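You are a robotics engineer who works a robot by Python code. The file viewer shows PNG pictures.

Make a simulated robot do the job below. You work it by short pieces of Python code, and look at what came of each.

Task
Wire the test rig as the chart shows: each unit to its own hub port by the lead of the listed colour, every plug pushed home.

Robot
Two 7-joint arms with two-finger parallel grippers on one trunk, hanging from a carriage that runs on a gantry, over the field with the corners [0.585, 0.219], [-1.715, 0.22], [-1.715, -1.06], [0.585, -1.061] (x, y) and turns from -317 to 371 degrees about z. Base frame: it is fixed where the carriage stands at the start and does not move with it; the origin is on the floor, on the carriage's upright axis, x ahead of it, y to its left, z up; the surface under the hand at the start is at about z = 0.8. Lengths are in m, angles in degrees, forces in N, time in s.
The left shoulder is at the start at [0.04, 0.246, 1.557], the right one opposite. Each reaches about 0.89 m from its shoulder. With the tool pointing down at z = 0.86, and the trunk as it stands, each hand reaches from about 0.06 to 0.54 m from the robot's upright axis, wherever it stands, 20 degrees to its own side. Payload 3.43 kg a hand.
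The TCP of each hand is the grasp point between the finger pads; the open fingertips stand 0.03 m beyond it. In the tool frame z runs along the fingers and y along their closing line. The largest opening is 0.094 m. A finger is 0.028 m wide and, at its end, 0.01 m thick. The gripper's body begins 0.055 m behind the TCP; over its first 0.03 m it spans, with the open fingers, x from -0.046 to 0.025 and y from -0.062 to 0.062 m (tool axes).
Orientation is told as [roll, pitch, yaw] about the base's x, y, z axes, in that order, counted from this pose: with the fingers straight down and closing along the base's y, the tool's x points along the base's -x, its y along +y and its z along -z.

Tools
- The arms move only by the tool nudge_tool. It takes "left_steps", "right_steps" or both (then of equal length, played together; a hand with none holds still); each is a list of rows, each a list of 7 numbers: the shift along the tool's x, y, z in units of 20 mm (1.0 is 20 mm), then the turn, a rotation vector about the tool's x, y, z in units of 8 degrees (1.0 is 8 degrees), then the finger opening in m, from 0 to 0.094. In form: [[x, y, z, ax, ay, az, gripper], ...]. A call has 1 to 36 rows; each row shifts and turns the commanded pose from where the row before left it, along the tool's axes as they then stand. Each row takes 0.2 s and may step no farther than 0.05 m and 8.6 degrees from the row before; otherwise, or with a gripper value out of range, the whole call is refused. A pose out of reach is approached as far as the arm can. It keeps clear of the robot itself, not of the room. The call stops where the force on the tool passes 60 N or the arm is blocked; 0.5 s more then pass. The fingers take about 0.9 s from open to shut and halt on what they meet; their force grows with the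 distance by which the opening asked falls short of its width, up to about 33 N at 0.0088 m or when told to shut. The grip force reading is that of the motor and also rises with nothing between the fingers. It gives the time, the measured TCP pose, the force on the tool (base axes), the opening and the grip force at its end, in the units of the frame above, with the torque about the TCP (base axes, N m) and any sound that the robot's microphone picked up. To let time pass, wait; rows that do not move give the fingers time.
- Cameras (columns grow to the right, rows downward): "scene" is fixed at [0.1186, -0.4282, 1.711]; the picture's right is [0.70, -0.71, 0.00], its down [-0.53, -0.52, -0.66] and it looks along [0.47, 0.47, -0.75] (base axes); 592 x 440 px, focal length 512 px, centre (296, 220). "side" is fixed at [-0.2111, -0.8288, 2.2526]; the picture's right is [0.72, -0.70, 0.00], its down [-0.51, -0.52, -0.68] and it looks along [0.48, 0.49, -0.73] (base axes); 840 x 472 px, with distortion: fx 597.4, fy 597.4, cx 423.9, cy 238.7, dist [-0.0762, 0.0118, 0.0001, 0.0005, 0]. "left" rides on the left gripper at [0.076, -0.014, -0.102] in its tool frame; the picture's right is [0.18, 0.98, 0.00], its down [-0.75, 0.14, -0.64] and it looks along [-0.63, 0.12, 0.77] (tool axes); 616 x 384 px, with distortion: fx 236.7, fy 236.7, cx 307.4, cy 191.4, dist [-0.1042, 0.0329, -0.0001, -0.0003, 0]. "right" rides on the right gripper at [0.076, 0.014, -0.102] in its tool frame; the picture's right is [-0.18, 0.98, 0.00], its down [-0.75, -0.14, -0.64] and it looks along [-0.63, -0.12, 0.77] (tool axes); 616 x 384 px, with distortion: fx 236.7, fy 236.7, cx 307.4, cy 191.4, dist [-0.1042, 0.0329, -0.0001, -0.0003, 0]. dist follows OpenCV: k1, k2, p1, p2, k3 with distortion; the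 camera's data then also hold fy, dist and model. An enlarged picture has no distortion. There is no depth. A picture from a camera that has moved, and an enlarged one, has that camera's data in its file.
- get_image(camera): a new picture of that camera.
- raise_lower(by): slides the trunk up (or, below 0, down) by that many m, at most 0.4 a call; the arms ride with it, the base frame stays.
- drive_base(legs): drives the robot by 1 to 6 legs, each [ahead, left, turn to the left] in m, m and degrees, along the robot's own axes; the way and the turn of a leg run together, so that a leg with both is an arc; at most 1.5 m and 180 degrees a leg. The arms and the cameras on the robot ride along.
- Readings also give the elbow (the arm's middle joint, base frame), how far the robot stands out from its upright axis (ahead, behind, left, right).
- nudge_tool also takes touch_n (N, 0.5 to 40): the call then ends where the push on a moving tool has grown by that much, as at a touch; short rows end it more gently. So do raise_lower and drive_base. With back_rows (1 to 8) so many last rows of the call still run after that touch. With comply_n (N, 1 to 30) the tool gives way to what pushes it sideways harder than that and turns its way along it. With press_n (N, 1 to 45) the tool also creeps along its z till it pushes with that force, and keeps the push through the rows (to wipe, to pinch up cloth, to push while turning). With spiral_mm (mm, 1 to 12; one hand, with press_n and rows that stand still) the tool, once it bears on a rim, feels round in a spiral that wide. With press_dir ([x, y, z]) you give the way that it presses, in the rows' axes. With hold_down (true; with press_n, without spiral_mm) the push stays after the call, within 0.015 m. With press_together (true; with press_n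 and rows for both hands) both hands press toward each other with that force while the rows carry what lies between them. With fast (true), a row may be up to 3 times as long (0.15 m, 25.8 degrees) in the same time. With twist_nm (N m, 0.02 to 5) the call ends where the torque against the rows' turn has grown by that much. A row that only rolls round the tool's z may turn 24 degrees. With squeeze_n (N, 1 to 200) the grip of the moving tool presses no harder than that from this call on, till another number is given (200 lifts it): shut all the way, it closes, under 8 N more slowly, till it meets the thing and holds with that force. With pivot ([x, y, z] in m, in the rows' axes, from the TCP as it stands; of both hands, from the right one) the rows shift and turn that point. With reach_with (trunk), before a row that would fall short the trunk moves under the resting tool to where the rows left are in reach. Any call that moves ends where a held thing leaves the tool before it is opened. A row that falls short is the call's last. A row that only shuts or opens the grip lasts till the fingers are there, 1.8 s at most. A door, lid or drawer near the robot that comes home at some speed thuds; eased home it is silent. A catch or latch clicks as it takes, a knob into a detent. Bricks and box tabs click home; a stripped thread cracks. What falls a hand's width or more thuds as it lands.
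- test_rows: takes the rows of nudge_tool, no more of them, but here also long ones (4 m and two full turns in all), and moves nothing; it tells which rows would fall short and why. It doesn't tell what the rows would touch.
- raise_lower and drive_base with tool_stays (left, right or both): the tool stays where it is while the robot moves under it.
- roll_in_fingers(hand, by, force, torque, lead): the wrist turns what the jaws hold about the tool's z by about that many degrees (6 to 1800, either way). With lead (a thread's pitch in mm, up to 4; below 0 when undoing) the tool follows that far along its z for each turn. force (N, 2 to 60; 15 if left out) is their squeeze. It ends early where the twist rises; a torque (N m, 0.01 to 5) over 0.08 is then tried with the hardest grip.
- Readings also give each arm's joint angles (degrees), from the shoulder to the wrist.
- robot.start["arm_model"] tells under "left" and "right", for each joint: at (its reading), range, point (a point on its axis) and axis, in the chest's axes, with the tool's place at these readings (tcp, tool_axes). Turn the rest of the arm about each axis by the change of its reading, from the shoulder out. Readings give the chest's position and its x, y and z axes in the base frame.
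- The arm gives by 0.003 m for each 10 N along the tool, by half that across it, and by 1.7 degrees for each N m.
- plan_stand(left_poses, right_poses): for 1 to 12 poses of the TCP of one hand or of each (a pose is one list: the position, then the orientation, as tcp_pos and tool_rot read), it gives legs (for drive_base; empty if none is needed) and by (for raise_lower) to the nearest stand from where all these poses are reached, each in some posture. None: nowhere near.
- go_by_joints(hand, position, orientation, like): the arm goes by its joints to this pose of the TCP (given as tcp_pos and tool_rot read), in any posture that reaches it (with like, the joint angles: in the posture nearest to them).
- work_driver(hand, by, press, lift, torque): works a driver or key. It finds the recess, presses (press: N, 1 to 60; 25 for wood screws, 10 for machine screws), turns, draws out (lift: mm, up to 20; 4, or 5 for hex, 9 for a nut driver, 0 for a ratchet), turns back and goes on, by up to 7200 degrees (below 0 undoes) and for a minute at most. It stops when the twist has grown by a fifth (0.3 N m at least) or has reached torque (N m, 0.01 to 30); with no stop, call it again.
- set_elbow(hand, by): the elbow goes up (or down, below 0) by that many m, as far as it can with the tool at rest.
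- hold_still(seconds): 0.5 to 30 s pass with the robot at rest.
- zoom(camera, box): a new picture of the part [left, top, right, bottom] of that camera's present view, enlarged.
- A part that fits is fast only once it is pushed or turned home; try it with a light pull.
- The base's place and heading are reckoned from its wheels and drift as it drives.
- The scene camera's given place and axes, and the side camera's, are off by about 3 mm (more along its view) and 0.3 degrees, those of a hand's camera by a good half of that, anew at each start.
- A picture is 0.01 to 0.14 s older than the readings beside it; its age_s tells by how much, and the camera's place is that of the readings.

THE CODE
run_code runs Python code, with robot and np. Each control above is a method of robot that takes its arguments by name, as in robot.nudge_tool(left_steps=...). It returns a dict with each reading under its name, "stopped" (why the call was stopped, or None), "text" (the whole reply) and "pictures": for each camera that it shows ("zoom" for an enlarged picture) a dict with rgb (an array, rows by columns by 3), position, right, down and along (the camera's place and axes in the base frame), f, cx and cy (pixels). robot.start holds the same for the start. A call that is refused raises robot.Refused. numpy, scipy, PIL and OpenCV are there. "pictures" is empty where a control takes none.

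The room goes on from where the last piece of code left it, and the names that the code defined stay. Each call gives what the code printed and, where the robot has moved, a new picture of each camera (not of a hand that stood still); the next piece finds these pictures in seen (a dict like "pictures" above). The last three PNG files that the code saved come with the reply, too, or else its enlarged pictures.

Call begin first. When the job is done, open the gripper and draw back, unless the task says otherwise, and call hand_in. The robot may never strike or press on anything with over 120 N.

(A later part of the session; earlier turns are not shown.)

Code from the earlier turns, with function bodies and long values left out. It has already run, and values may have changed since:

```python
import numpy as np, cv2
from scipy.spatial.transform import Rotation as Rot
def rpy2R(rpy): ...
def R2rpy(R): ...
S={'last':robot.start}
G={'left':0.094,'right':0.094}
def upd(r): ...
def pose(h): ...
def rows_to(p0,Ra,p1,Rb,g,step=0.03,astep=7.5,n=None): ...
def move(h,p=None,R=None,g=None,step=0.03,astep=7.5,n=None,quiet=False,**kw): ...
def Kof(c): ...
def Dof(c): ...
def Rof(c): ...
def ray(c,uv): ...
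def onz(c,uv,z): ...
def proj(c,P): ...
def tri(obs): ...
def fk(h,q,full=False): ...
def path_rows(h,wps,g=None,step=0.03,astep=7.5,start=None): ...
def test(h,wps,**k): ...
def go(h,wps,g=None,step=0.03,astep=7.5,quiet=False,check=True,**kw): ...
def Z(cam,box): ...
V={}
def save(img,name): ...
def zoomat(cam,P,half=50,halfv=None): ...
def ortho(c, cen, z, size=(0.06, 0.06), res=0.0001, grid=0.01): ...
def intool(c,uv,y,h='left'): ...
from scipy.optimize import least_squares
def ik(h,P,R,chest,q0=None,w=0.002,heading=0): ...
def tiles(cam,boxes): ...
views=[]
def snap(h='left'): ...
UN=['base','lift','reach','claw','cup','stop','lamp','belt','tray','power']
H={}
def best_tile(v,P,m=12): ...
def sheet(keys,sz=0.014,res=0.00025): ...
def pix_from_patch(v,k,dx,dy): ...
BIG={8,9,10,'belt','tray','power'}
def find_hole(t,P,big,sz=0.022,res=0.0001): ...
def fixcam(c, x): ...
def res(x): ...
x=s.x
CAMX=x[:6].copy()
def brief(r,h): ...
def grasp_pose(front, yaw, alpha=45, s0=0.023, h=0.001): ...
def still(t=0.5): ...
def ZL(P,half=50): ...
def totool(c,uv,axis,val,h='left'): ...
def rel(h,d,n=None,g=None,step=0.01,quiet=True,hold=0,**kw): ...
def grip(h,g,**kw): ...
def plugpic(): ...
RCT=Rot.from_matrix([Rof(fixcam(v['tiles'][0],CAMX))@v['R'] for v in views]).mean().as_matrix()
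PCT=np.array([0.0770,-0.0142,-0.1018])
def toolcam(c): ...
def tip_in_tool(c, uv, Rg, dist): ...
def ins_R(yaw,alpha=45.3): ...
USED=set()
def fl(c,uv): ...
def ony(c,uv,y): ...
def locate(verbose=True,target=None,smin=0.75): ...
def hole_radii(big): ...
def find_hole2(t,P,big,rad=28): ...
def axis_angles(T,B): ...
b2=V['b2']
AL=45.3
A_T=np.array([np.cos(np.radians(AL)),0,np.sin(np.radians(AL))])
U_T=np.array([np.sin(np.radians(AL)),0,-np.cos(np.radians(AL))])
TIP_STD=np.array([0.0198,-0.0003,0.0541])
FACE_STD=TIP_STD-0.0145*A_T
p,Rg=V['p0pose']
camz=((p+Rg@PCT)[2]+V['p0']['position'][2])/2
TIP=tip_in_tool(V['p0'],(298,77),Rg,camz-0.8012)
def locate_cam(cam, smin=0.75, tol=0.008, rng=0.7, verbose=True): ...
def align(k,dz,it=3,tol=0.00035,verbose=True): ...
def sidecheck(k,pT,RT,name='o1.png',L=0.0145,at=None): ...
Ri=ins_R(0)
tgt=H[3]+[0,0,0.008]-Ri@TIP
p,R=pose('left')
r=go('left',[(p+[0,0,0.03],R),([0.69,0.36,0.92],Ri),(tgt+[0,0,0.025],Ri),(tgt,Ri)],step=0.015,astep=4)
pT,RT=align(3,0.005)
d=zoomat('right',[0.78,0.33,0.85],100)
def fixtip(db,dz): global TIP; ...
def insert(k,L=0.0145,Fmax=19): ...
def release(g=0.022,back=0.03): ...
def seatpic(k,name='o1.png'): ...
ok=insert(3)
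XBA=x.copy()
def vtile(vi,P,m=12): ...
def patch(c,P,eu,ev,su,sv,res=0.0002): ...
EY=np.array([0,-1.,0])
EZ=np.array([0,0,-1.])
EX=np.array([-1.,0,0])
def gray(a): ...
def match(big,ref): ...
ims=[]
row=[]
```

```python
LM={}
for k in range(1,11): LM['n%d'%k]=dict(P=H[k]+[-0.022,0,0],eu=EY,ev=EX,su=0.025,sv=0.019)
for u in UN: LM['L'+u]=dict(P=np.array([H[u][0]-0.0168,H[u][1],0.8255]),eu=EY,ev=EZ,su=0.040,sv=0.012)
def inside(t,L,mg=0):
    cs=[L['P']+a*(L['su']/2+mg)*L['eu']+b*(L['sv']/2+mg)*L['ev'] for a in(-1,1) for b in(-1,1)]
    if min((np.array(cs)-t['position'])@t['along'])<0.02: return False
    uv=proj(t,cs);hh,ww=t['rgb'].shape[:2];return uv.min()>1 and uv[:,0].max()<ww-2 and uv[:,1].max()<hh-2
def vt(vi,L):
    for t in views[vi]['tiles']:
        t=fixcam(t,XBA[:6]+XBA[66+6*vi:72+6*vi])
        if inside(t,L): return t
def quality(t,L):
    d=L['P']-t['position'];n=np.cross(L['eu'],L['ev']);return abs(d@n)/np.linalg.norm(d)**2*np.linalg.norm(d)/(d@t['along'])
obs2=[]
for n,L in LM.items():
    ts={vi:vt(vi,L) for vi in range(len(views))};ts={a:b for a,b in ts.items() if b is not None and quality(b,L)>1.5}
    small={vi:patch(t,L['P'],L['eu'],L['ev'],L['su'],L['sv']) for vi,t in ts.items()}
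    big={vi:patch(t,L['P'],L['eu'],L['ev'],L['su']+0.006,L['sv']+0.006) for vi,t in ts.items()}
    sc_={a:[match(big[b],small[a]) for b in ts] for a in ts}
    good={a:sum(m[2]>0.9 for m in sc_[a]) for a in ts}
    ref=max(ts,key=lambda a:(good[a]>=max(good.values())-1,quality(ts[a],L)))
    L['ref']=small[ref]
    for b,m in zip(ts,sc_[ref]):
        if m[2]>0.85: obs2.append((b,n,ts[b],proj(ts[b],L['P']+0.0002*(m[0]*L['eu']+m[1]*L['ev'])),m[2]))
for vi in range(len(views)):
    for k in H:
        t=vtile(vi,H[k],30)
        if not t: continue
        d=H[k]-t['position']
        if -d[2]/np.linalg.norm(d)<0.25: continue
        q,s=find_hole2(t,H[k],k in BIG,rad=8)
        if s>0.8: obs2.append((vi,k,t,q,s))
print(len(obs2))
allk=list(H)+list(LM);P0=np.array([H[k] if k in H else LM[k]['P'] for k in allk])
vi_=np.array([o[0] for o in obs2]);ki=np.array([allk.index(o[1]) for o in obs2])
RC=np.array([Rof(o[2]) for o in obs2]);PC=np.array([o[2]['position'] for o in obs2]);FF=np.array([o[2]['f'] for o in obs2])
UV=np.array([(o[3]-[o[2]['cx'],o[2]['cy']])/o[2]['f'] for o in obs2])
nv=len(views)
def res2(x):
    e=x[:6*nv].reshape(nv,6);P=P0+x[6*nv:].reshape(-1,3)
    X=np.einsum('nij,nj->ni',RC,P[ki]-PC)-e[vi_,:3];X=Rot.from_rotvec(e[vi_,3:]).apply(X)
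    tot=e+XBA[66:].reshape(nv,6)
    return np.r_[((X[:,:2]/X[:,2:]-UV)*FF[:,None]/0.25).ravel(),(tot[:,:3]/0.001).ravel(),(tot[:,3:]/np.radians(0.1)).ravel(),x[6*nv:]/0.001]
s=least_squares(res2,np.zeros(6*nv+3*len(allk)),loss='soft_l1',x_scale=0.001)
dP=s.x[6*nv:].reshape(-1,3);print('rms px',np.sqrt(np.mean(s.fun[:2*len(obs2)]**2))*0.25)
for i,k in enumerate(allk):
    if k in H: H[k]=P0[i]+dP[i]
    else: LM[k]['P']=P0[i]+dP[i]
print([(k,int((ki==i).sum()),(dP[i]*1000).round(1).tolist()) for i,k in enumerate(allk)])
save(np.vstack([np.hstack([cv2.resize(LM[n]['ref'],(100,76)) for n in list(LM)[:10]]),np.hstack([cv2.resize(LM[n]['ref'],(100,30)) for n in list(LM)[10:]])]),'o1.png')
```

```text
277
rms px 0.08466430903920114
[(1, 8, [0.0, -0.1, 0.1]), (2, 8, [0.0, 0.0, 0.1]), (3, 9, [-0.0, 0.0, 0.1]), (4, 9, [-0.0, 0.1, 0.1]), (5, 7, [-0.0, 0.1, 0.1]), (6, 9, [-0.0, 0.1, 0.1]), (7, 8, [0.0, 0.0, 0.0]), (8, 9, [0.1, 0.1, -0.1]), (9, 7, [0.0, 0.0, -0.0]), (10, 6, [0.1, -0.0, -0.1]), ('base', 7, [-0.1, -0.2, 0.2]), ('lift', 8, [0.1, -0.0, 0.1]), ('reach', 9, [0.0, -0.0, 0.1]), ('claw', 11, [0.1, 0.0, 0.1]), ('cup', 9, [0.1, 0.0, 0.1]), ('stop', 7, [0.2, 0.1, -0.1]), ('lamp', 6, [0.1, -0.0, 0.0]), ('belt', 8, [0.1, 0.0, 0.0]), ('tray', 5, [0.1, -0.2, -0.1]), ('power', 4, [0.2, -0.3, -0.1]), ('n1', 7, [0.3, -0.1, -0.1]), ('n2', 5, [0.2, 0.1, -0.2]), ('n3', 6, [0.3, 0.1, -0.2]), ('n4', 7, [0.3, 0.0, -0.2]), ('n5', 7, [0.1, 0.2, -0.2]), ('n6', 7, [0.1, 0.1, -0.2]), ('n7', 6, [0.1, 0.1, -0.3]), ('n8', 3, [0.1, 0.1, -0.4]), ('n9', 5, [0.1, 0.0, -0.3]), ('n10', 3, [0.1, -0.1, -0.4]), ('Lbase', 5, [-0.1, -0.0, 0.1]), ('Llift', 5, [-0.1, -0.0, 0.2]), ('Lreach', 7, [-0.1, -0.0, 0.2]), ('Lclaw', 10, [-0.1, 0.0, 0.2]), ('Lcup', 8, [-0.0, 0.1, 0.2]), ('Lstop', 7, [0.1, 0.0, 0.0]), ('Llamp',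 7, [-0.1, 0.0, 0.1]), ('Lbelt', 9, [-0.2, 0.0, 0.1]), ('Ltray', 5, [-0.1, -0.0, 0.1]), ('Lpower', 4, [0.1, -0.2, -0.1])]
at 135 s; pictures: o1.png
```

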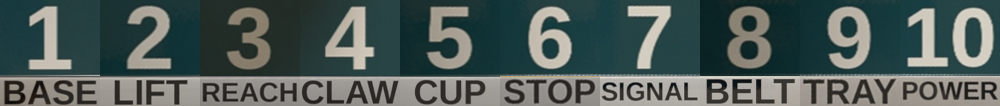

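```python
def features(cam,full,pc,Rc,tol,rng,nmax=14,near=None):
    O=[];cand=[];cam0=dict(full);cam0['position']=pc;cam0['right'],cam0['down'],cam0['along']=Rc
    for k in list(H)+list(LM):
        if k in USED: continue
        P=H[k] if k in H else LM[k]['P'];Xc=Rc@(P-pc);d=P-pc;D=np.linalg.norm(d)
        if Xc[2]<0.03 or D>rng or abs(Xc[0]/Xc[2])>1.5: continue
        n=np.array([0,0,1.]) if k in H else np.cross(LM[k]['eu'],LM[k]['ev'])
        if abs(d@n)/D<0.2: continue
        uv=proj(cam0,P)
        if 20<uv[0]<596 and 8<uv[1]<(205 if 110<uv[0]<490 else 300): cand.append((np.linalg.norm(P-near) if near is not None else D,k,P,uv,Xc[2]))
    cand.sort(key=lambda a:a[0])
    for _,k,P,uv,z in cand:
        hw=50 if k in H else max(50,236*0.04/z);hv=hw*0.62
        u=np.clip(uv[0],hw,616-hw);v=np.clip(uv[1],hv,384-hv)
        t=dict(Z(cam,[u-hw,v-hv,u+hw,v+hv]));t['position']=pc;t['right'],t['down'],t['along']=Rc
        if k in H:
            q,s=find_hole2(t,P,k in BIG,rad=int(t['f']*tol/z))
            if s>0.82: O.append((k,P,t,q,s))
        else:
            L=LM[k];d=P-pc;gr=abs(d@np.cross(L['eu'],L['ev']))/np.linalg.norm(d);mg=min(tol/gr,0.014)
            a,b,s=match(patch(t,P,L['eu'],L['ev'],L['su']+2*round(mg,3),L['sv']+2*round(mg,3)),L['ref'])
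            if s>0.8: O.append((k,P,t,proj(t,P+0.0002*(a*L['eu']+b*L['ev'])),s))
        if len(O)>=nmax: break
    return O
def solve_cam(O,pc,Rc,sp,sr,target=None):
    def f(x):
        R_=Rot.from_rotvec(x[3:]).as_matrix()@Rc;o=[]
        for k,P,t,uv,s in O:
            X=R_@(P-pc-x[:3]);o.append((np.array([X[0]/X[2]*t['f']+t['cx'],X[1]/X[2]*t['f']+t['cy']])-uv)/t['f']*X[2]/(0.00006 if k==target else 0.0001 if k in H else 0.00015))
        return np.r_[np.concatenate(o) if o else [],x[:3]/sp,x[3:]/np.radians(sr)]
    s=least_squares(f,np.zeros(6),loss='soft_l1',f_scale=1.5,x_scale=0.001)
    return pc+s.x[:3],Rot.from_rotvec(s.x[3:]).as_matrix()@Rc,(np.abs(s.fun[:-6]).max() if O else -1)
OFF={'left':np.array([-0.0015,-0.001,0.0005]),'right':np.zeros(3)}   # map minus readings
def locate(verbose=True,target=None,tol=0.005):
    full=fixcam(robot.get_image(camera='left')['pictures']['left'],CAMX);p,R=pose('left')
    Rc=Rot.from_matrix([Rof(full),RCT@R.T]).mean().as_matrix();pc0=(full['position']+p+R@PCT)/2;pc=pc0+OFF['left']
    O=features('left',full,pc,Rc,tol,0.30,nmax=10,near=p+R@TIP_STD)
    pn,Rn,rs=solve_cam(O,pc,Rc,0.002,0.12,target)
    if len(O)>=4 and rs<4: OFF['left']=0.5*OFF['left']+0.5*(pn-pc0)
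    RT=Rn.T@RCT;pT=pn-RT@PCT
    if verbose or rs>4 or len(O)<3: print('  marks',[o[0] for o in O],'res %.1f'%rs,'shift',((pn-pc0)*1000).round(1))
    return pT,RT,[o[0] for o in O]
def locate_right(near,verbose=True):
    full=robot.get_image(camera='right')['pictures']['right'];Rc=Rof(full);pc=full['position']+OFF['right']
    O=features('right',full,pc,Rc,0.007,0.8,nmax=14,near=near)
    pn,Rn,rs=solve_cam(O,pc,Rc,0.003,0.3)
    if len(O)>=5 and rs<6: OFF['right']=pn-full['position']
    if verbose: print('  right marks',len(O),'res %.1f'%rs,((pn-full['position'])*1000).round(1))
    return pn,Rn
def setcam(c,p,Rc):
    d=dict(c);d['position']=p;d['right'],d['down'],d['along']=Rc;return d
CK={}
def check(pT,RT,name='o1.png',extra=None):
    tip=pT+RT@TIP;b=RT@-U_T;b[2]=0;b/=np.linalg.norm(b);l=np.array([b[1],-b[0],0])
    pn,Rn=locate_right(tip)
    e=setcam(zoomat('right',tip+[0,0,0.012],50),pn,Rn)
    c=setcam(Z('left',[255,85,367,175]),pT+RT@PCT,RCT@RT.T)
    ims=[]
    for cam,eu in((e,b),(c,l)):
        im=patch(cam,tip+[0,0,0.010],eu,EZ,0.0301,0.0401,0.0001)  # predicted tip at (150,300)
        for j in range(100,201,10): cv2.line(im,(j,322),(j,328 if j!=150 else 336),(255,255,0),1)
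        for a,b_ in [((150,308),(150,322)),((150,0),(150,20)),((112,300),(122,300)),((178,300),(188,300))]: cv2.line(im,a,b_,(255,0,0),1)
        ims.append(im)
    CK.update(e=e,c=c,tip=tip,b=b,l=l,pT=pT,RT=RT)
    if extra is None: extra=zoomat('right',[0.78,tip[1]-0.02,0.85],95)['rgb'][::-1,::-1]
    ims.append(cv2.resize(extra,(int(extra.shape[1]*401/extra.shape[0]),401)))
    save(np.hstack(ims),name)
def settip(s,f):
    # s: tip pixel in the side panel, f: in the front panel (picture coordinates of the check picture)
    global TIP
    A=CK['tip']+CK['b']*(s[0]-150)*1e-4+EZ*(s[1]-300)*1e-4;B=CK['tip']+CK['l']*(f[0]-301-150)*1e-4+EZ*(f[1]-300)*1e-4
    P,er=tri([(CK['e'],proj(CK['e'],A)),(CK['c'],proj(CK['c'],B))])
    TIP=CK['RT'].T@(P-CK['pT']);print('tip change',((P-CK['tip'])*1000).round(1),'miss %.2f'%(er[0]*2000),'TIP',TIP)
def hover(face,yaw,elev=0,h=0.025,zf=0.806,g=0.028,via=(),name='o1.png'):
    R=rpy2R([0,AL-elev,yaw]);P=np.array([face[0],face[1],zf+h])-R@FACE_STD
    r=go('left',list(via)+[(P,R)],g=g,step=0.025,astep=6);still();print(r['left_joint angles'])
    return look(face,name)
def mycam(c):
    p,R=pose('left');f=fixcam(c,CAMX)
    return setcam(c,(f['position']+p+R@PCT)/2,Rot.from_matrix([Rof(f),RCT@R.T]).mean().as_matrix())
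def look(face,name='o1.png',z=0.812,half=70,size=0.07):
    c=mycam(zoomat('left',[face[0]+0.005,face[1],0.81],half));CK['o']=(c,np.array([face[0]+0.005,face[1]]),z,size)
    save(ortho(c,CK['o'][1],z,(size,size),size/500),name);return c
def opix(u,v,z=None):
    c,cen,z0,size=CK['o'];P=np.array([cen[0]+size/2-v*size/500,cen[1]+size/2-u*size/500,z0])
    return P if z is None else onz(c,proj(c,P),z)
print(locate())
print(onz(b2,proj(b2,[0.62,0.42,0.81]),0.81))
r=go('left',[([0.66,0.39,0.94],[0,-20,0]),([0.63,0.43,0.91],[0,0,0])],g=0.07);still()
c=look((0.64,0.44),half=95,size=0.13)
```

```text
marks ['n3', 'n2', 'n4', 2, 4, 'n1', 'n5', 1, 5, 'n6'] res 0.6 shift [-1.1 -1.2  1.3]
(array([0.707 , 0.3726, 0.8941]), array([[-0.7127,  0.0056,  0.7015],
       [ 0.0041,  1.    , -0.0038],
       [-0.7015,  0.0002, -0.7127]]), ['n3', 'n2', 'n4', 2, 4, 'n1', 'n5', 1, 5, 'n6'])
[0.62 0.42 0.81]
left t 136.8 pos [0.6294, 0.4295, 0.9093] rot [-0.3, -0.2, 0.0] F [-0.6, 0.1, -0.6] M [0.0, 0.02, -0.03] gap 0.0694 gf 0.0 stop None
at 137 s; pictures: scene, left, side, o1.png
```

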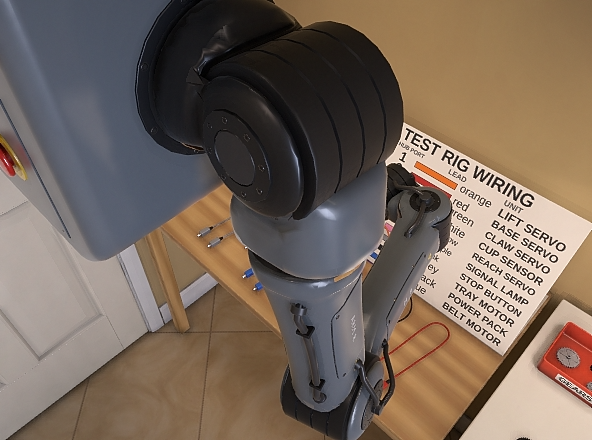

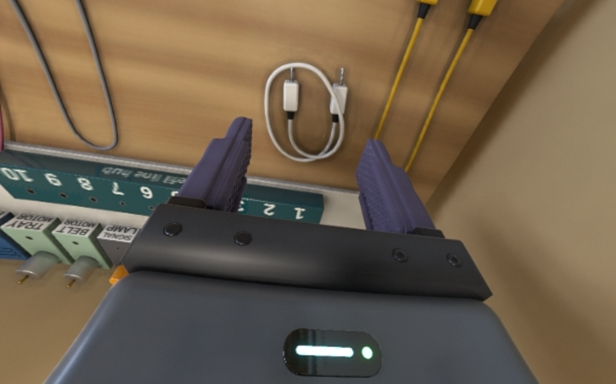

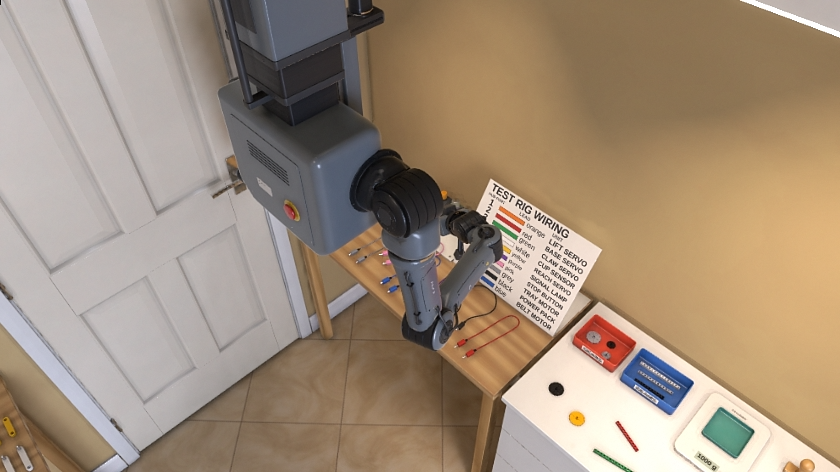

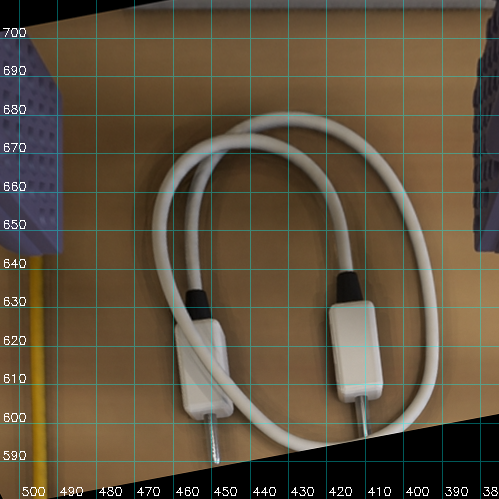

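```python
def chest(): return np.array(S['last']['chest position'])
def want_z(P,R,D=0.675,h='left'):
    W=np.array(P)-R[:,2]*0.19;sh=chest()+[0.04,0.246 if h=='left' else -0.246,0];dxy=np.linalg.norm(W[:2]-sh[:2])
    return float(min(1.60,W[2]+np.sqrt(max(D*D-dxy*dxy,0.05))))
def trunk(z,stays='both'):
    by=z-chest()[2]
    if abs(by)<0.015: return
    r=upd(robot.raise_lower(by=float(by),tool_stays=stays));print('trunk',r['chest position'],r['stopped'])
def hover(face,yaw,elev=0,h=0.025,zf=0.806,g=0.028,via=(),name='o1.png'):
    R=rpy2R([0,AL-elev,yaw]);P=np.array([face[0],face[1],zf+h])-R@FACE_STD
    trunk(want_z(P-[0,0,h],R))
    r=go('left',list(via)+[(P,R)],g=g,step=0.025,astep=6);still();print(r['left_joint angles'],r['left_elbow'])
    return look(face,name)
c=hover((0.6068,0.411),6,h=0.028,g=0.024,via=[([0.635,0.42,0.89],[0,25,4])])
```

```text
trunk [0.2716, -0.0003, 1.4401] None
NOT MOVED: left hand would fall short: row 4, 5, 6, 7, 8, 9 (row 4: the arm would meet the robot's body; short by 0.004 m and 5.0 degrees; another posture of the arm reaches the last pose; with reach_with the robot looks for a place from which the rows are in reach)
Traceback (most recent call last):
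  File "code41", line 15, in <module>
    c=hover((0.6068,0.411),6,h=0.028,g=0.024,via=[([0.635,0.42,0.89],[0,25,4])])
  File "code41", line 13, in hover
    r=go('left',list(via)+[(P,R)],g=g,step=0.025,astep=6);still();print(r['left_joint angles'],r['left_elbow'])
  File "code8", line 8, in go
    print('NOT MOVED:',t['text']); raise RuntimeError('unreachable')
                                   ^^^^^^^^^^^^^^^^^^^^^^^^^^^^^^^^^
RuntimeError: unreachable
at 141 s; pictures: scene, side
```

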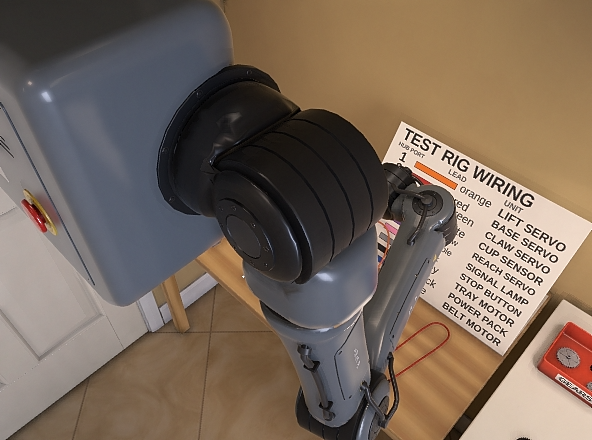

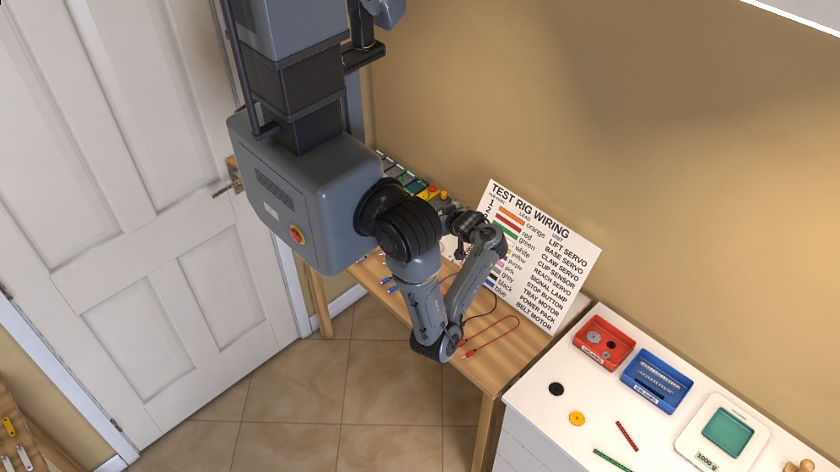

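```python
def hover(face,yaw,elev=0,h=0.025,zf=0.806,g=0.028,via=(),name='o1.png',D=0.686):
    R=rpy2R([0,AL-elev,yaw]);P=np.array([face[0],face[1],zf+h])-R@FACE_STD
    trunk(want_z(P,R,D))
    r=go('left',list(via)+[(P,R)],g=g,step=0.025,astep=6);still();print(r['left_joint angles'],r['left_elbow'],r['chest position'])
    return look(face,name)
c=hover((0.6068,0.411),6,h=0.028,g=0.024,via=[([0.635,0.42,0.885],[0,15,4])])
```

```text
trunk [0.2727, -0.0003, 1.455] None
left t 147.5 pos [0.6443, 0.4146, 0.8616] rot [-0.3, 43.0, 6.0] F [-0.2, -0.5, -0.2] M [-0.01, -0.02, -0.01] gap 0.0242 gf 0.1 stop None
[35.1, 11.2, -3.6, 19.3, 51.3, -102.9, -56.7] [0.5283, 0.3121, 1.2016] [0.272, -0.0006, 1.457]
at 148 s; pictures: scene, left, side, o1.png
```

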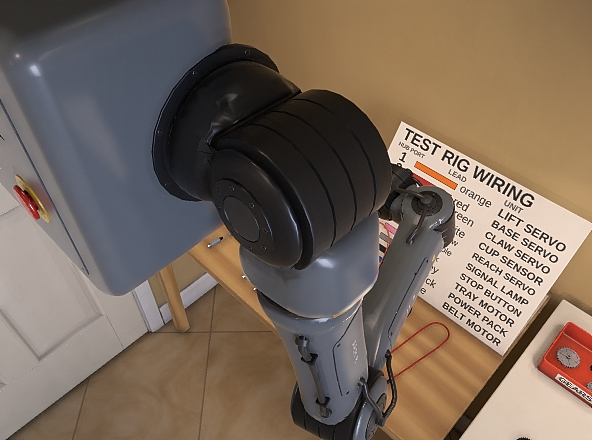

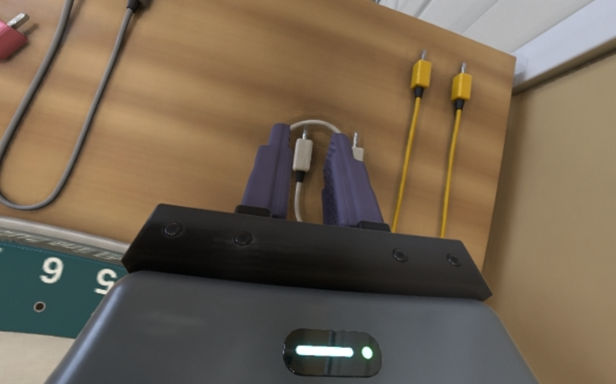

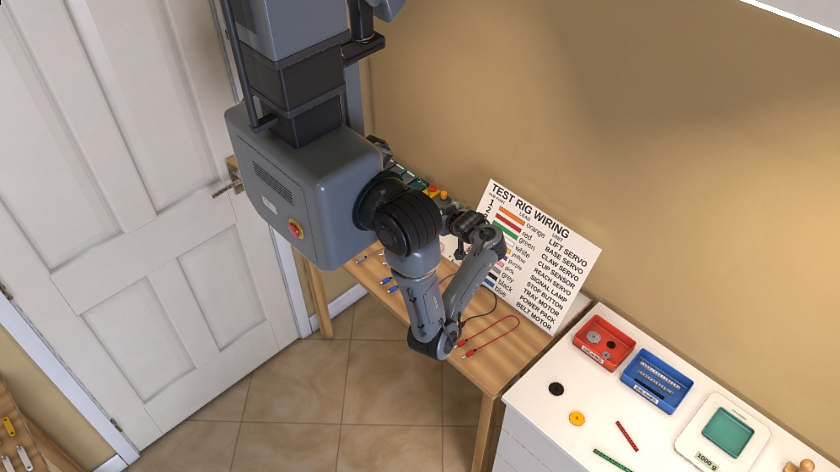

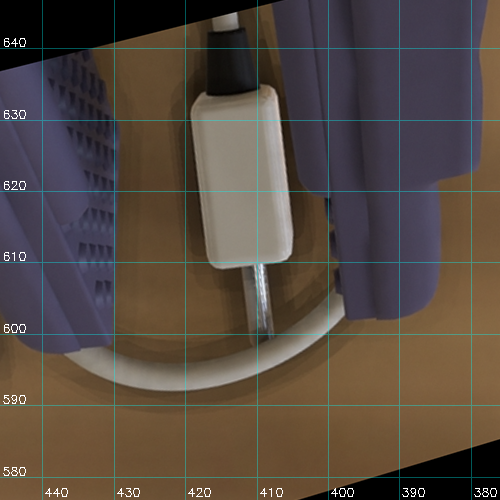

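```python
CORN=np.array([-0.011,0,0.030])
def setalpha(a):
    global A_T,U_T,ALC
    ALC=a;A_T=np.array([np.cos(np.radians(a)),0,np.sin(np.radians(a))]);U_T=np.array([np.sin(np.radians(a)),0,-np.cos(np.radians(a))])
def turn(h,Rw,pivot=None,d=(0,0,0),n=None,hold=1):
    # relative world rotation Rw about a world point, plus shift
    p,R=pose(h);pv=p if pivot is None else np.array(pivot)
    rows=rows_to(p,R,pv+Rw@(p-pv)+d,Rw@R,G[h],0.01,4,n)+[[0,0,0,0,0,0,float(G[h])]]*hold
    r=upd(robot.nudge_tool(**{h+'_steps':rows}))
    if r['stopped'] or 'out of reach' in r['text']: brief(r,h)
    return r
def Rz(a): return Rot.from_euler('z',a,degrees=True).as_matrix()
def lower(by,**k):
    r=upd(robot.raise_lower(by=float(by),**k));return r
def pick_flat(front,rear,L=0.0145,g=0.022,s0=0.0243,name='o1.png'):
    # front, rear: ortho pixels of the middles of the top face's front and rear edges
    global TIP
    F,B=opix(*front),opix(*rear);b=B-F;yaw=np.degrees(np.arctan2(b[1],b[0]));print('len %.1f yaw %.1f'%(np.linalg.norm(b)*1000,yaw));b/=np.linalg.norm(b)
    c=CK['o'][0];R=Rof(c).T@RCT;p=c['position']-R@PCT
    C=p+R@CORN;dyaw=(yaw-R2rpy(R)[2]+180)%360-180;d=F+b*s0-C;d[2]=0
    G['left']=g
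    turn('left',Rz(dyaw if abs(dyaw)>1.0 else 0),pose('left')[0]+R@CORN,d)
    h=(pose('left')[0]+pose('left')[1]@CORN)[2]-0.8015
    r=lower(-(h-0.007),touch_n=5)
    if r['stopped']: brief(r,'left');raise RuntimeError('early touch')
    r=lower(-0.011,touch_n=3);still();p,R=pose('left');print('touch',bool(r['stopped']),'corner',p+R@CORN,S['last']['left_wrist_force'])
    if (p+R@CORN)[2]>0.8045: raise RuntimeError('high touch')
    lower(0.0008);r=grip('left',0.0);still()
    p,R=pose('left');setalpha(R2rpy(R)[1])
    TIP=CORN+A_T*(s0+L)+U_T*0.0049+[0,-0.0002,0]
    V['p0']=plugpic();im=V['p0']['rgb'].copy();cv2.circle(im,tuple(int(round(v)) for v in proj(toolcam(V['p0']),TIP)),3,(255,0,0),1)
    V['p0im']=im[::-1,::-1][:,150:-150];save(V['p0im'],name);print('alpha %.1f'%ALC)
    return r
r=pick_flat((251,267),(240,93),g=0.021)
p,R=pose('left');b=-R@A_T
rel('left',b*0.006+[0,0,0.001],hold=1);lower(0.035);still();brief(S['last'],'left')
d=zoomat('right',[0.66,0.41,0.84],70);save(np.hstack([V['p0im'],plugpic()['rgb'][::-1,::-1][:,150:-150],d['rgb'][::-1,::-1]]),'o1.png')
```

```text
len 24.4 yaw 3.6
touch True corner [0.6337 0.4133 0.8043] [-0.7, 0.3, 0.8]
left t 154.3 pos [0.6458, 0.4144, 0.8337] rot [-0.4, 42.7, 3.8] F [0.1, 0.7, 0.2] M [-0.03, 0.0, 0.02] gap 0.0107 gf 33.4 stop None
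alpha 42.7
left t 157.2 pos [0.6507, 0.4148, 0.8706] rot [-0.4, 42.7, 3.8] F [0.0, -0.7, -0.2] M [0.0, 0.01, 0.02] gap 0.0107 gf 33.0 stop None
at 157 s; pictures: scene, right, left, side, o1.png
```

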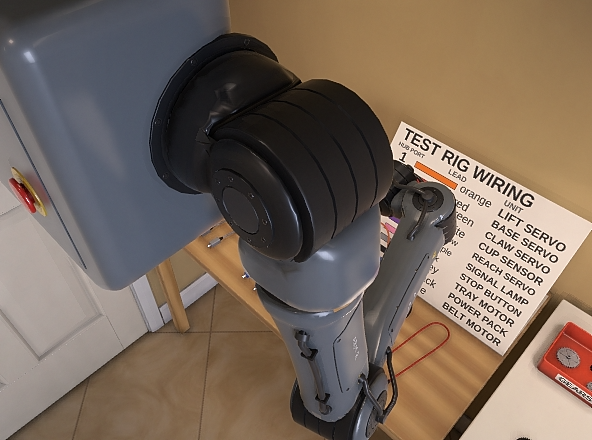

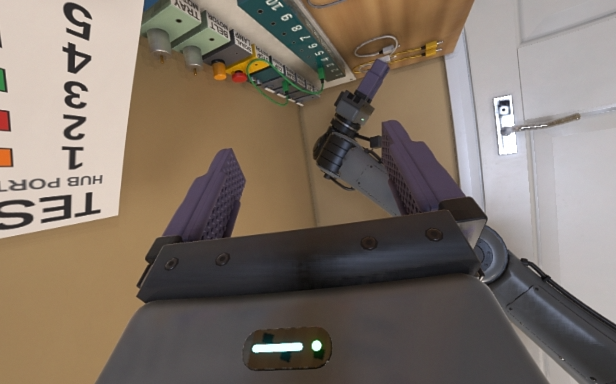

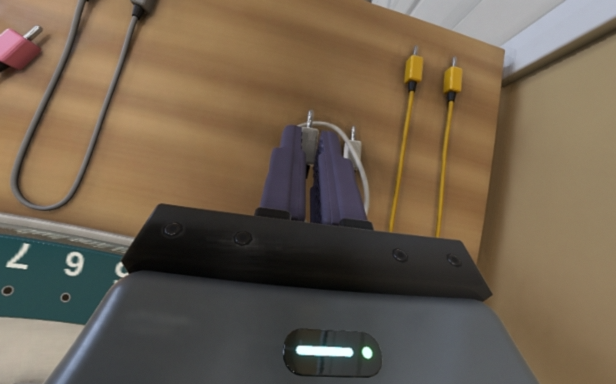

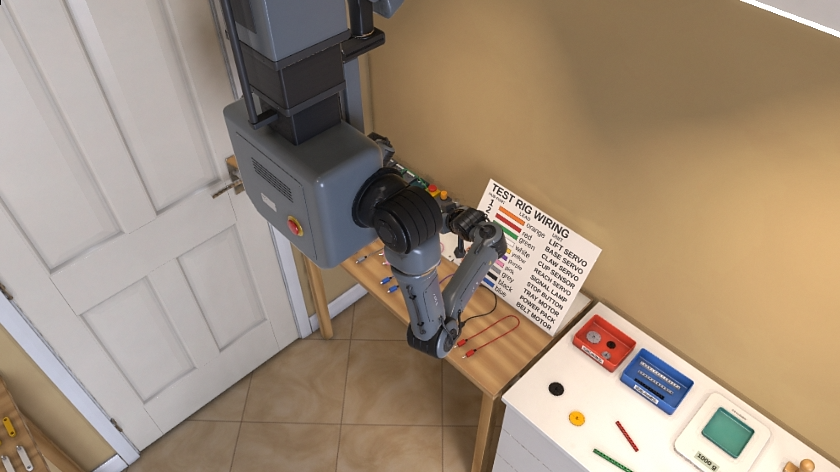

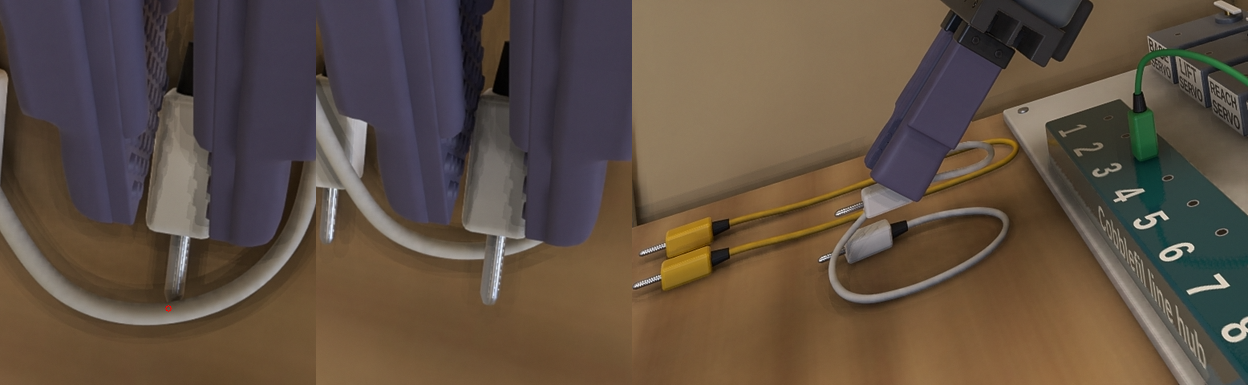

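```python
def carry(k,yaw=0,via=None,zc=1.49,dz=0.006,docheck=True):
    Ri=rpy2R([0,ALC-90,yaw]);tgt=H[k]+[0,0,dz+0.003]-Ri@TIP-OFF['left']
    p,R=pose('left')
    if via is None: via=[]
    wps=[(w,Ri) if np.shape(w)==(3,) else w for w in via]
    if wps: go('left',wps,step=0.015,astep=4.5,quiet=True)
    trunk(zc)
    r=go('left',[(tgt+[0,0,0.035],Ri),(tgt,Ri)],step=0.015,astep=4,touch_n=6);print(r['left_joint angles'],r['left_elbow'])
    if r['stopped']: return
    pT,RT=align(k,dz,it=2,tol=0.0007)
    if docheck: check(pT,RT)
carry(4,via=[([0.65,0.41,0.90],[0,10,3]),np.array([0.67,0.38,0.93])])
```

```text
NOT MOVED: left hand would fall short: row 13 (row 13: the arm would meet the robot's body; short by 0.003 m and 4.0 degrees; another posture of the arm reaches the last pose; with reach_with the robot looks for a place from which the rows are in reach)
Traceback (most recent call last):
  File "code44", line 13, in <module>
    carry(4,via=[([0.65,0.41,0.90],[0,10,3]),np.array([0.67,0.38,0.93])])
    ~~~~~^^^^^^^^^^^^^^^^^^^^^^^^^^^^^^^^^^^^^^^^^^^^^^^^^^^^^^^^^^^^^^^^
  File "code44", line 7, in carry
    if wps: go('left',wps,step=0.015,astep=4.5,quiet=True)
            ~~^^^^^^^^^^^^^^^^^^^^^^^^^^^^^^^^^^^^^^^^^^^^
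  File "code8", line 8, in go
    print('NOT MOVED:',t['text']); raise RuntimeError('unreachable')
                                   ^^^^^^^^^^^^^^^^^^^^^^^^^^^^^^^^^
RuntimeError: unreachable
at 157 s; pictures: scene, side
```

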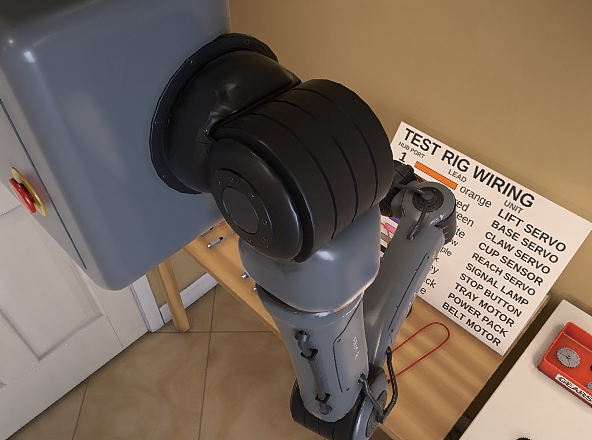

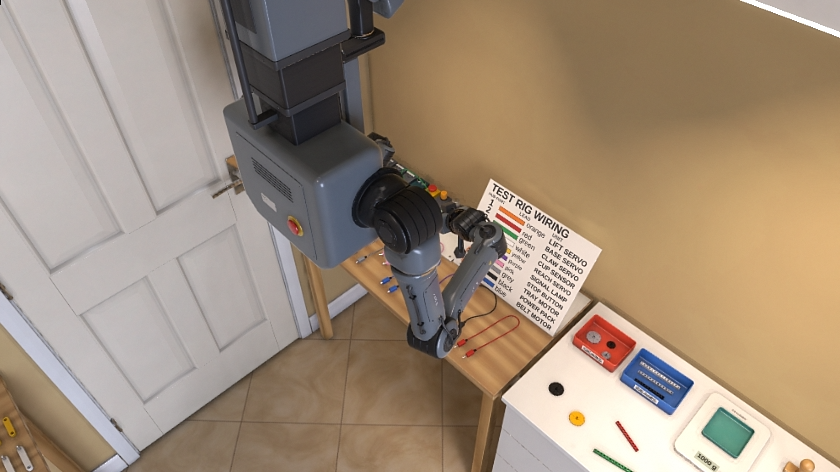

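```python
def reach_ok(h,wps,step=0.015,astep=4.5):
    rows=path_rows(h,wps,None,step,astep)[:36]
    return 'every row is in reach' in robot.test_rows(**{h+'_steps':rows})['text']
def upright(zt=0.905,yaw=None,dxy=(0,0)):
    # after a pick: lift with the trunk, then turn the hand forward to pin-down
    p,R=pose('left');y0=R2rpy(R)[2];yaw=y0 if yaw is None else yaw
    Ri=rpy2R([0,ALC-90,yaw])
    for k in range(4):
        p,R=pose('left')
        for zmid,dx in ((0,0),(-0.015,0),(0,-0.03),(0,0.02),(0.02,0)):
            zm=max(p[2]+zmid,0.872)
            wps=[([p[0]+dx,p[1],zm],[0,-5,y0]),([p[0]+dx+dxy[0],p[1]+dxy[1],max(zt,zm)],Ri)]
            if reach_ok('left',wps): return go('left',wps,step=0.015,astep=4.5)
        if chest()[2]>1.59: break
        lower(0.025)
    raise RuntimeError('no path')
lower(0.025)
upright(0.92,0,(0.01,-0.03))
carry(4)
```

```text
left t 164.7 pos [0.6316, 0.3848, 0.9206] rot [0.1, -46.1, -0.2] F [-0.6, -0.1, 0.3] M [0.01, -0.02, 0.0] gap 0.0107 gf 32.9 stop None
left t 171.3 pos [0.731, 0.3405, 0.891] rot [0.1, -47.4, -0.3] F [-0.2, -0.6, 0.1] M [0.01, 0.0, -0.01] gap 0.0107 gf 32.9 stop None
[-10.9, -4.3, 22.7, 85.1, -19.4, -26.9, -7.2] [0.2748, 0.2323, 1.1528]
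  marks [4, 'n4', 5, 'n5', 6, 'n6', 'Lcup', 7, 1, 'n7'] res 0.5 shift [-1.4 -1.2  1.4]
  err [-0.06 -2.19  3.49] 10
  err [ 0.74  0.06 -0.38] 10
  err [-0.92 -0.09 -0.58] 10
  right marks 14 res 0.5 [-3.6 -3.3 -0.6]
at 174 s; pictures: scene, right, left, side, o1.png
```

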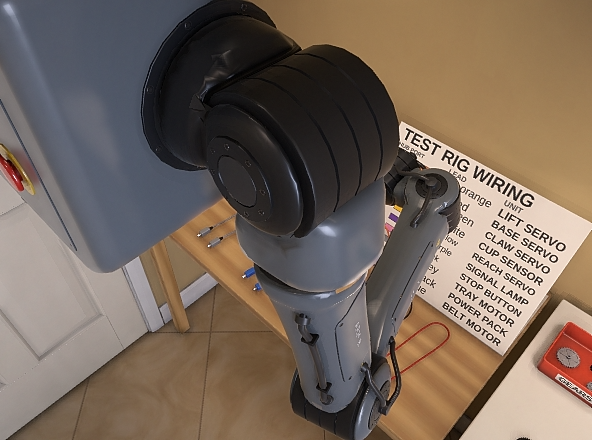

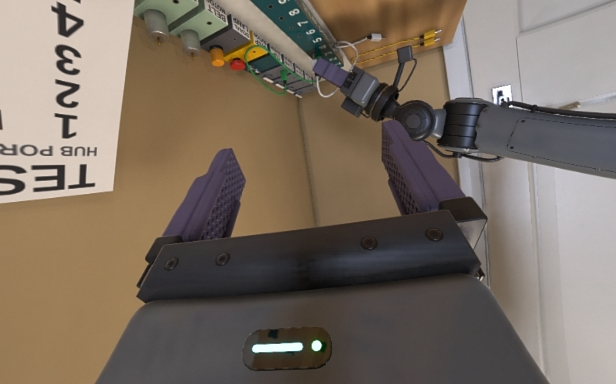

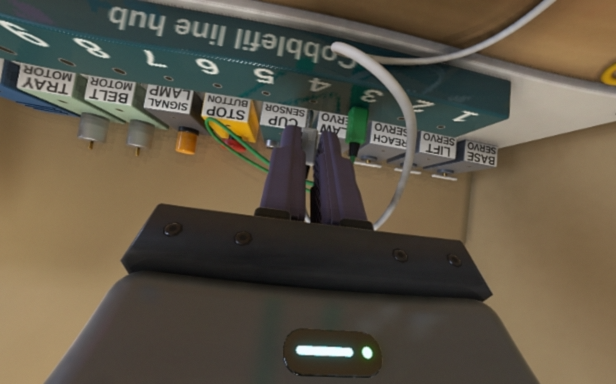

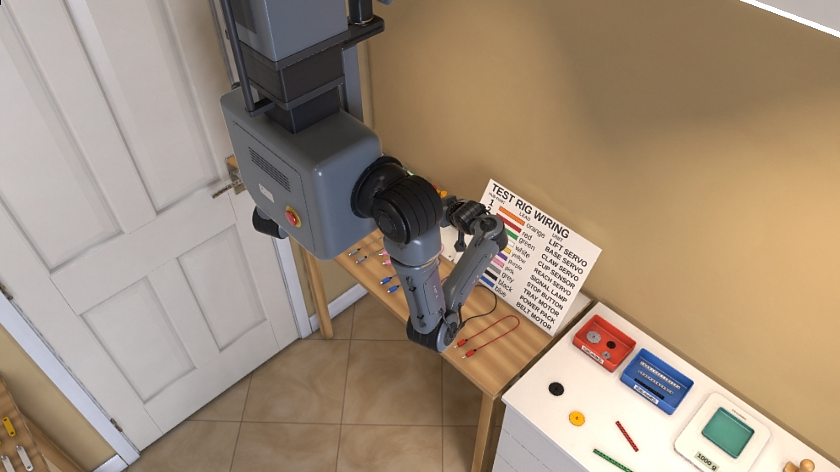

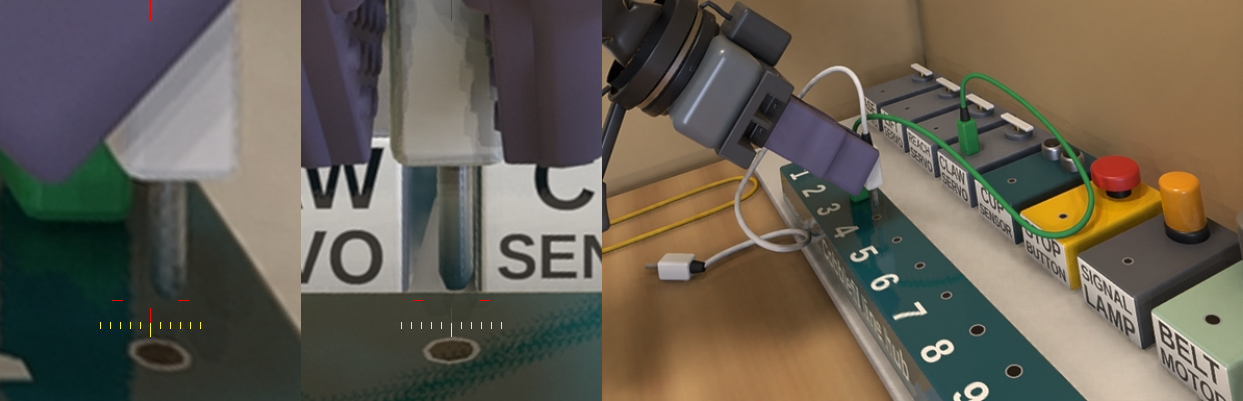

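```python
def align(k,dz,it=3,tol=0.00035,verbose=True):
    for i in range(it+1):
        still();pT,RT,ks=locate(False,target=k);e=pT+RT@TIP-H[k]-[0,0,dz]
        if verbose: print('  err',(e*1000).round(2),len(ks))
        if i==it or (np.linalg.norm(e[:2])<tol and abs(e[2])<0.0012): break
        d=-e.copy()
        if np.linalg.norm(e[:2])<0.0015: d[:2]*=0.6
        if abs(e[2])<0.0008: d[2]=0
        rel('left',d,hold=1,step=0.005)
    return pT,RT
def insert(k,L=0.0145,Fmax=19):
    pT,RT=align(k,0.003,it=5,tol=0.0005,verbose=False);e=pT+RT@TIP-H[k];print('start',(e*1000).round(2))
    if np.linalg.norm(e[:2])>0.001: print('NOT ALIGNED');return False
    USED.add(k)
    r=rel('left',[0,0,-e[2]-0.004],step=0.001,touch_n=4,hold=2)
    still();pT,RT,ks=locate(False);e=pT+RT@TIP-H[k];print('enter',(e*1000).round(1),S['last']['left_wrist_force'],len(ks))
    if e[2]>-0.0022:
        print('NOT ENTERED');USED.discard(k);rel('left',[0,0,0.005],hold=1);return False
    b=RT@-U_T;b[2]=0;log=[]
    for i in range(14):
        rem=L+e[2];st=0.004 if rem>0.0045 and i<3 else 0.002
        F0=S['last']['left_wrist_force'][2]
        r=rel('left',np.array([0,0,-st])-b*(0.0004 if F0>5 else 0),step=0.001,hold=4,touch_n=14)
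        F=r['left_wrist_force'];pT,RT,ks=locate(False);e=pT+RT@TIP-H[k];log.append('%.1fmm/%.0fN'%(-e[2]*1000,F[2]))
        if F[2]>Fmax or r['stopped']: break
    print(' '.join(log),'end',(e*1000).round(1),F,[l for l in r['text'].split('\n') if 'sound' in l or 'click' in l])
    return e[2]<-(L-0.0013)
settip((170,296),(457,290))
ok=insert(4,L=0.0138);print(ok)
if ok:
    release(0.02);seatpic(4)
    r=go('left',[(pose('left')[0]+[-0.02,0,0.06],[0,-40,0]),([0.64,0.41,0.93],[0,-5,0])],g=0.06,touch_n=8);still()
    c=look((0.65,0.42),name='o2.png',half=110,size=0.16)
```

```text
tip change [ 1.8 -0.4  0.4] miss 0.34 TIP [ 0.0193 -0.0006  0.0538]
start [0.21 0.33 2.85]
left t 178.3 pos [0.731, 0.3437, 0.8811] rot [0.0, -47.4, -0.4] F [0.2, 0.0, 1.6] M [-0.03, 0.01, 0.0] gap 0.0107 gf 32.8 stop stopped in row 8 (left hand): the force on the tool changed by as much as was asked; the commanded pose now lies on the row's line, as far along as the tool got
   >> stopped in row 8 (left hand): the force on the tool changed by as much as was asked; the commanded pose now lies on the row's line, as far along as the tool got
enter [ 0.8  0.7 -1.5] [-0.4, -0.2, 0.5] 10
NOT ENTERED
False
at 180 s; pictures: scene, side, 774_zoom.png, 775_zoom.png, 776_zoom.png
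```

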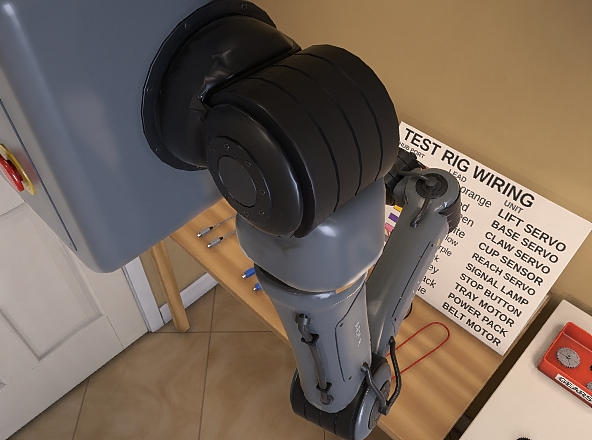

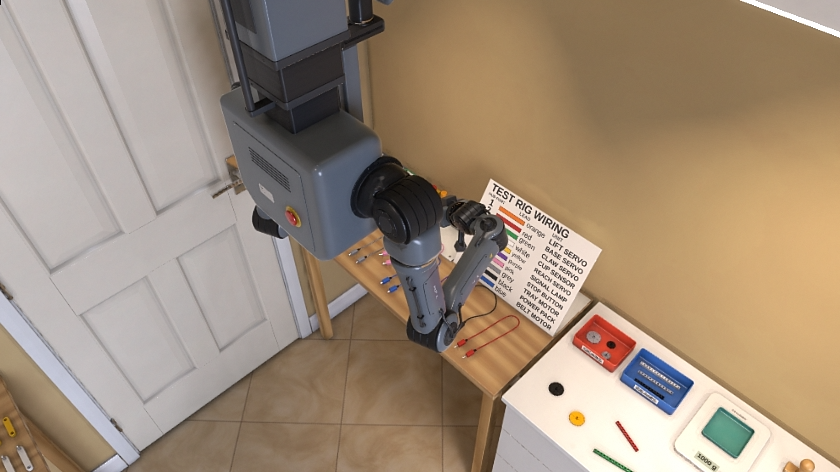

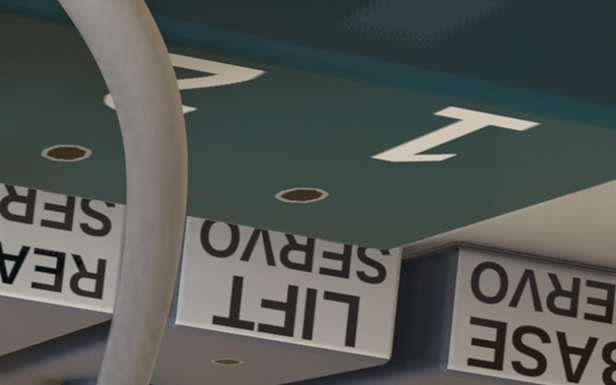

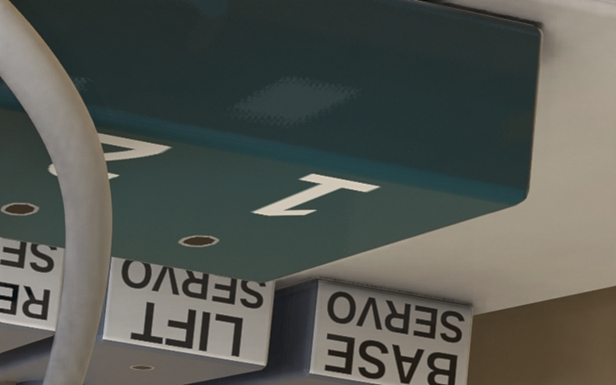

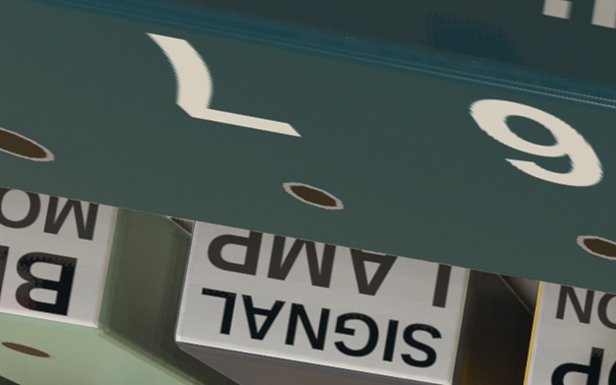

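```python
def blank(): save(np.zeros((8,8,3),'u1'),'o1.png')
def err(k):
    still();pT,RT,ks=locate(False,target=k);return pT+RT@TIP-H[k],RT
def insert(k,L=0.0145,Fmax=19):
    blank()
    pT,RT=align(k,0.004,it=3,tol=0.0007,verbose=False);e=pT+RT@TIP-H[k];log=[(e*1000).round(1).tolist()]
    if np.linalg.norm(e[:2])>0.0015: print('NOT ALIGNED',log);return False
    for i in range(8):
        if e[2]<0.002: USED.add(k)
        d=-e*0.7;d[2]=-0.0015 if e[2]>0 else -0.002
        if e[2]<0.0018 and e[2]>-0.0005 and np.linalg.norm(e[:2])>0.0008: d[2]=-0.0003
        r=rel('left',d,n=2,touch_n=5,hold=1);e,RT=err(k);F=S['last']['left_wrist_force'];log.append((e*1000).round(1).tolist()+[F[2]])
        if e[2]<-0.0028 or F[2]>6: break
    print(log)
    if e[2]>-0.0025:
        print('NOT ENTERED');USED.discard(k);rel('left',[0,0,0.006],hold=1);return False
    b=RT@-U_T;b[2]=0;log=[]
    for i in range(14):
        rem=L+e[2];st=0.004 if rem>0.0045 and i<3 else 0.002
        F0=S['last']['left_wrist_force'][2]
        r=rel('left',np.array([0,0,-st])-b*(0.0004 if F0>5 else 0),step=0.001,hold=4,touch_n=14)
        F=r['left_wrist_force'];pT,RT,ks=locate(False);e=pT+RT@TIP-H[k];log.append('%.1fmm/%.0fN'%(-e[2]*1000,F[2]))
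        if F[2]>Fmax or r['stopped']: break
    print(' '.join(log),'end',(e*1000).round(1),F,[l for l in r['text'].split('\n') if 'sound' in l or 'click' in l])
    return e[2]<-(L-0.0013)
ok=insert(4,L=0.0138);print(ok)
if ok:
    release(0.02);seatpic(4)
    r=go('left',[(pose('left')[0]+[-0.02,0,0.06],[0,-40,0]),([0.64,0.41,0.93],[0,-5,0])],g=0.06,touch_n=8);still()
    c=look((0.65,0.42),name='o2.png',half=110,size=0.16)
```

```text
[[-0.2, 0.0, 4.3], [-0.3, -0.1, 2.0, 0.5], [0.7, 0.9, 0.0, 1.1], [-0.2, 0.1, -0.0, 0.0], [-0.1, 0.2, -1.8, -0.3], [0.3, -0.1, -3.3, 2.0]]
7.4mm/2N 9.1mm/7N 13.0mm/8N 14.1mm/8N 14.2mm/13N 14.2mm/17N 14.2mm/20N end [  1.   -0.3 -14.2] [-5.2, -3.0, 19.9] []
True
left t 212.9 pos [0.6383, 0.4095, 0.9284] rot [-0.4, -5.0, 0.1] F [0.5, -0.4, 1.0] M [-0.01, 0.0, -0.05] gap 0.0599 gf 0.1 stop None
at 213 s; pictures: scene, left, side, o1.png, o2.png
```

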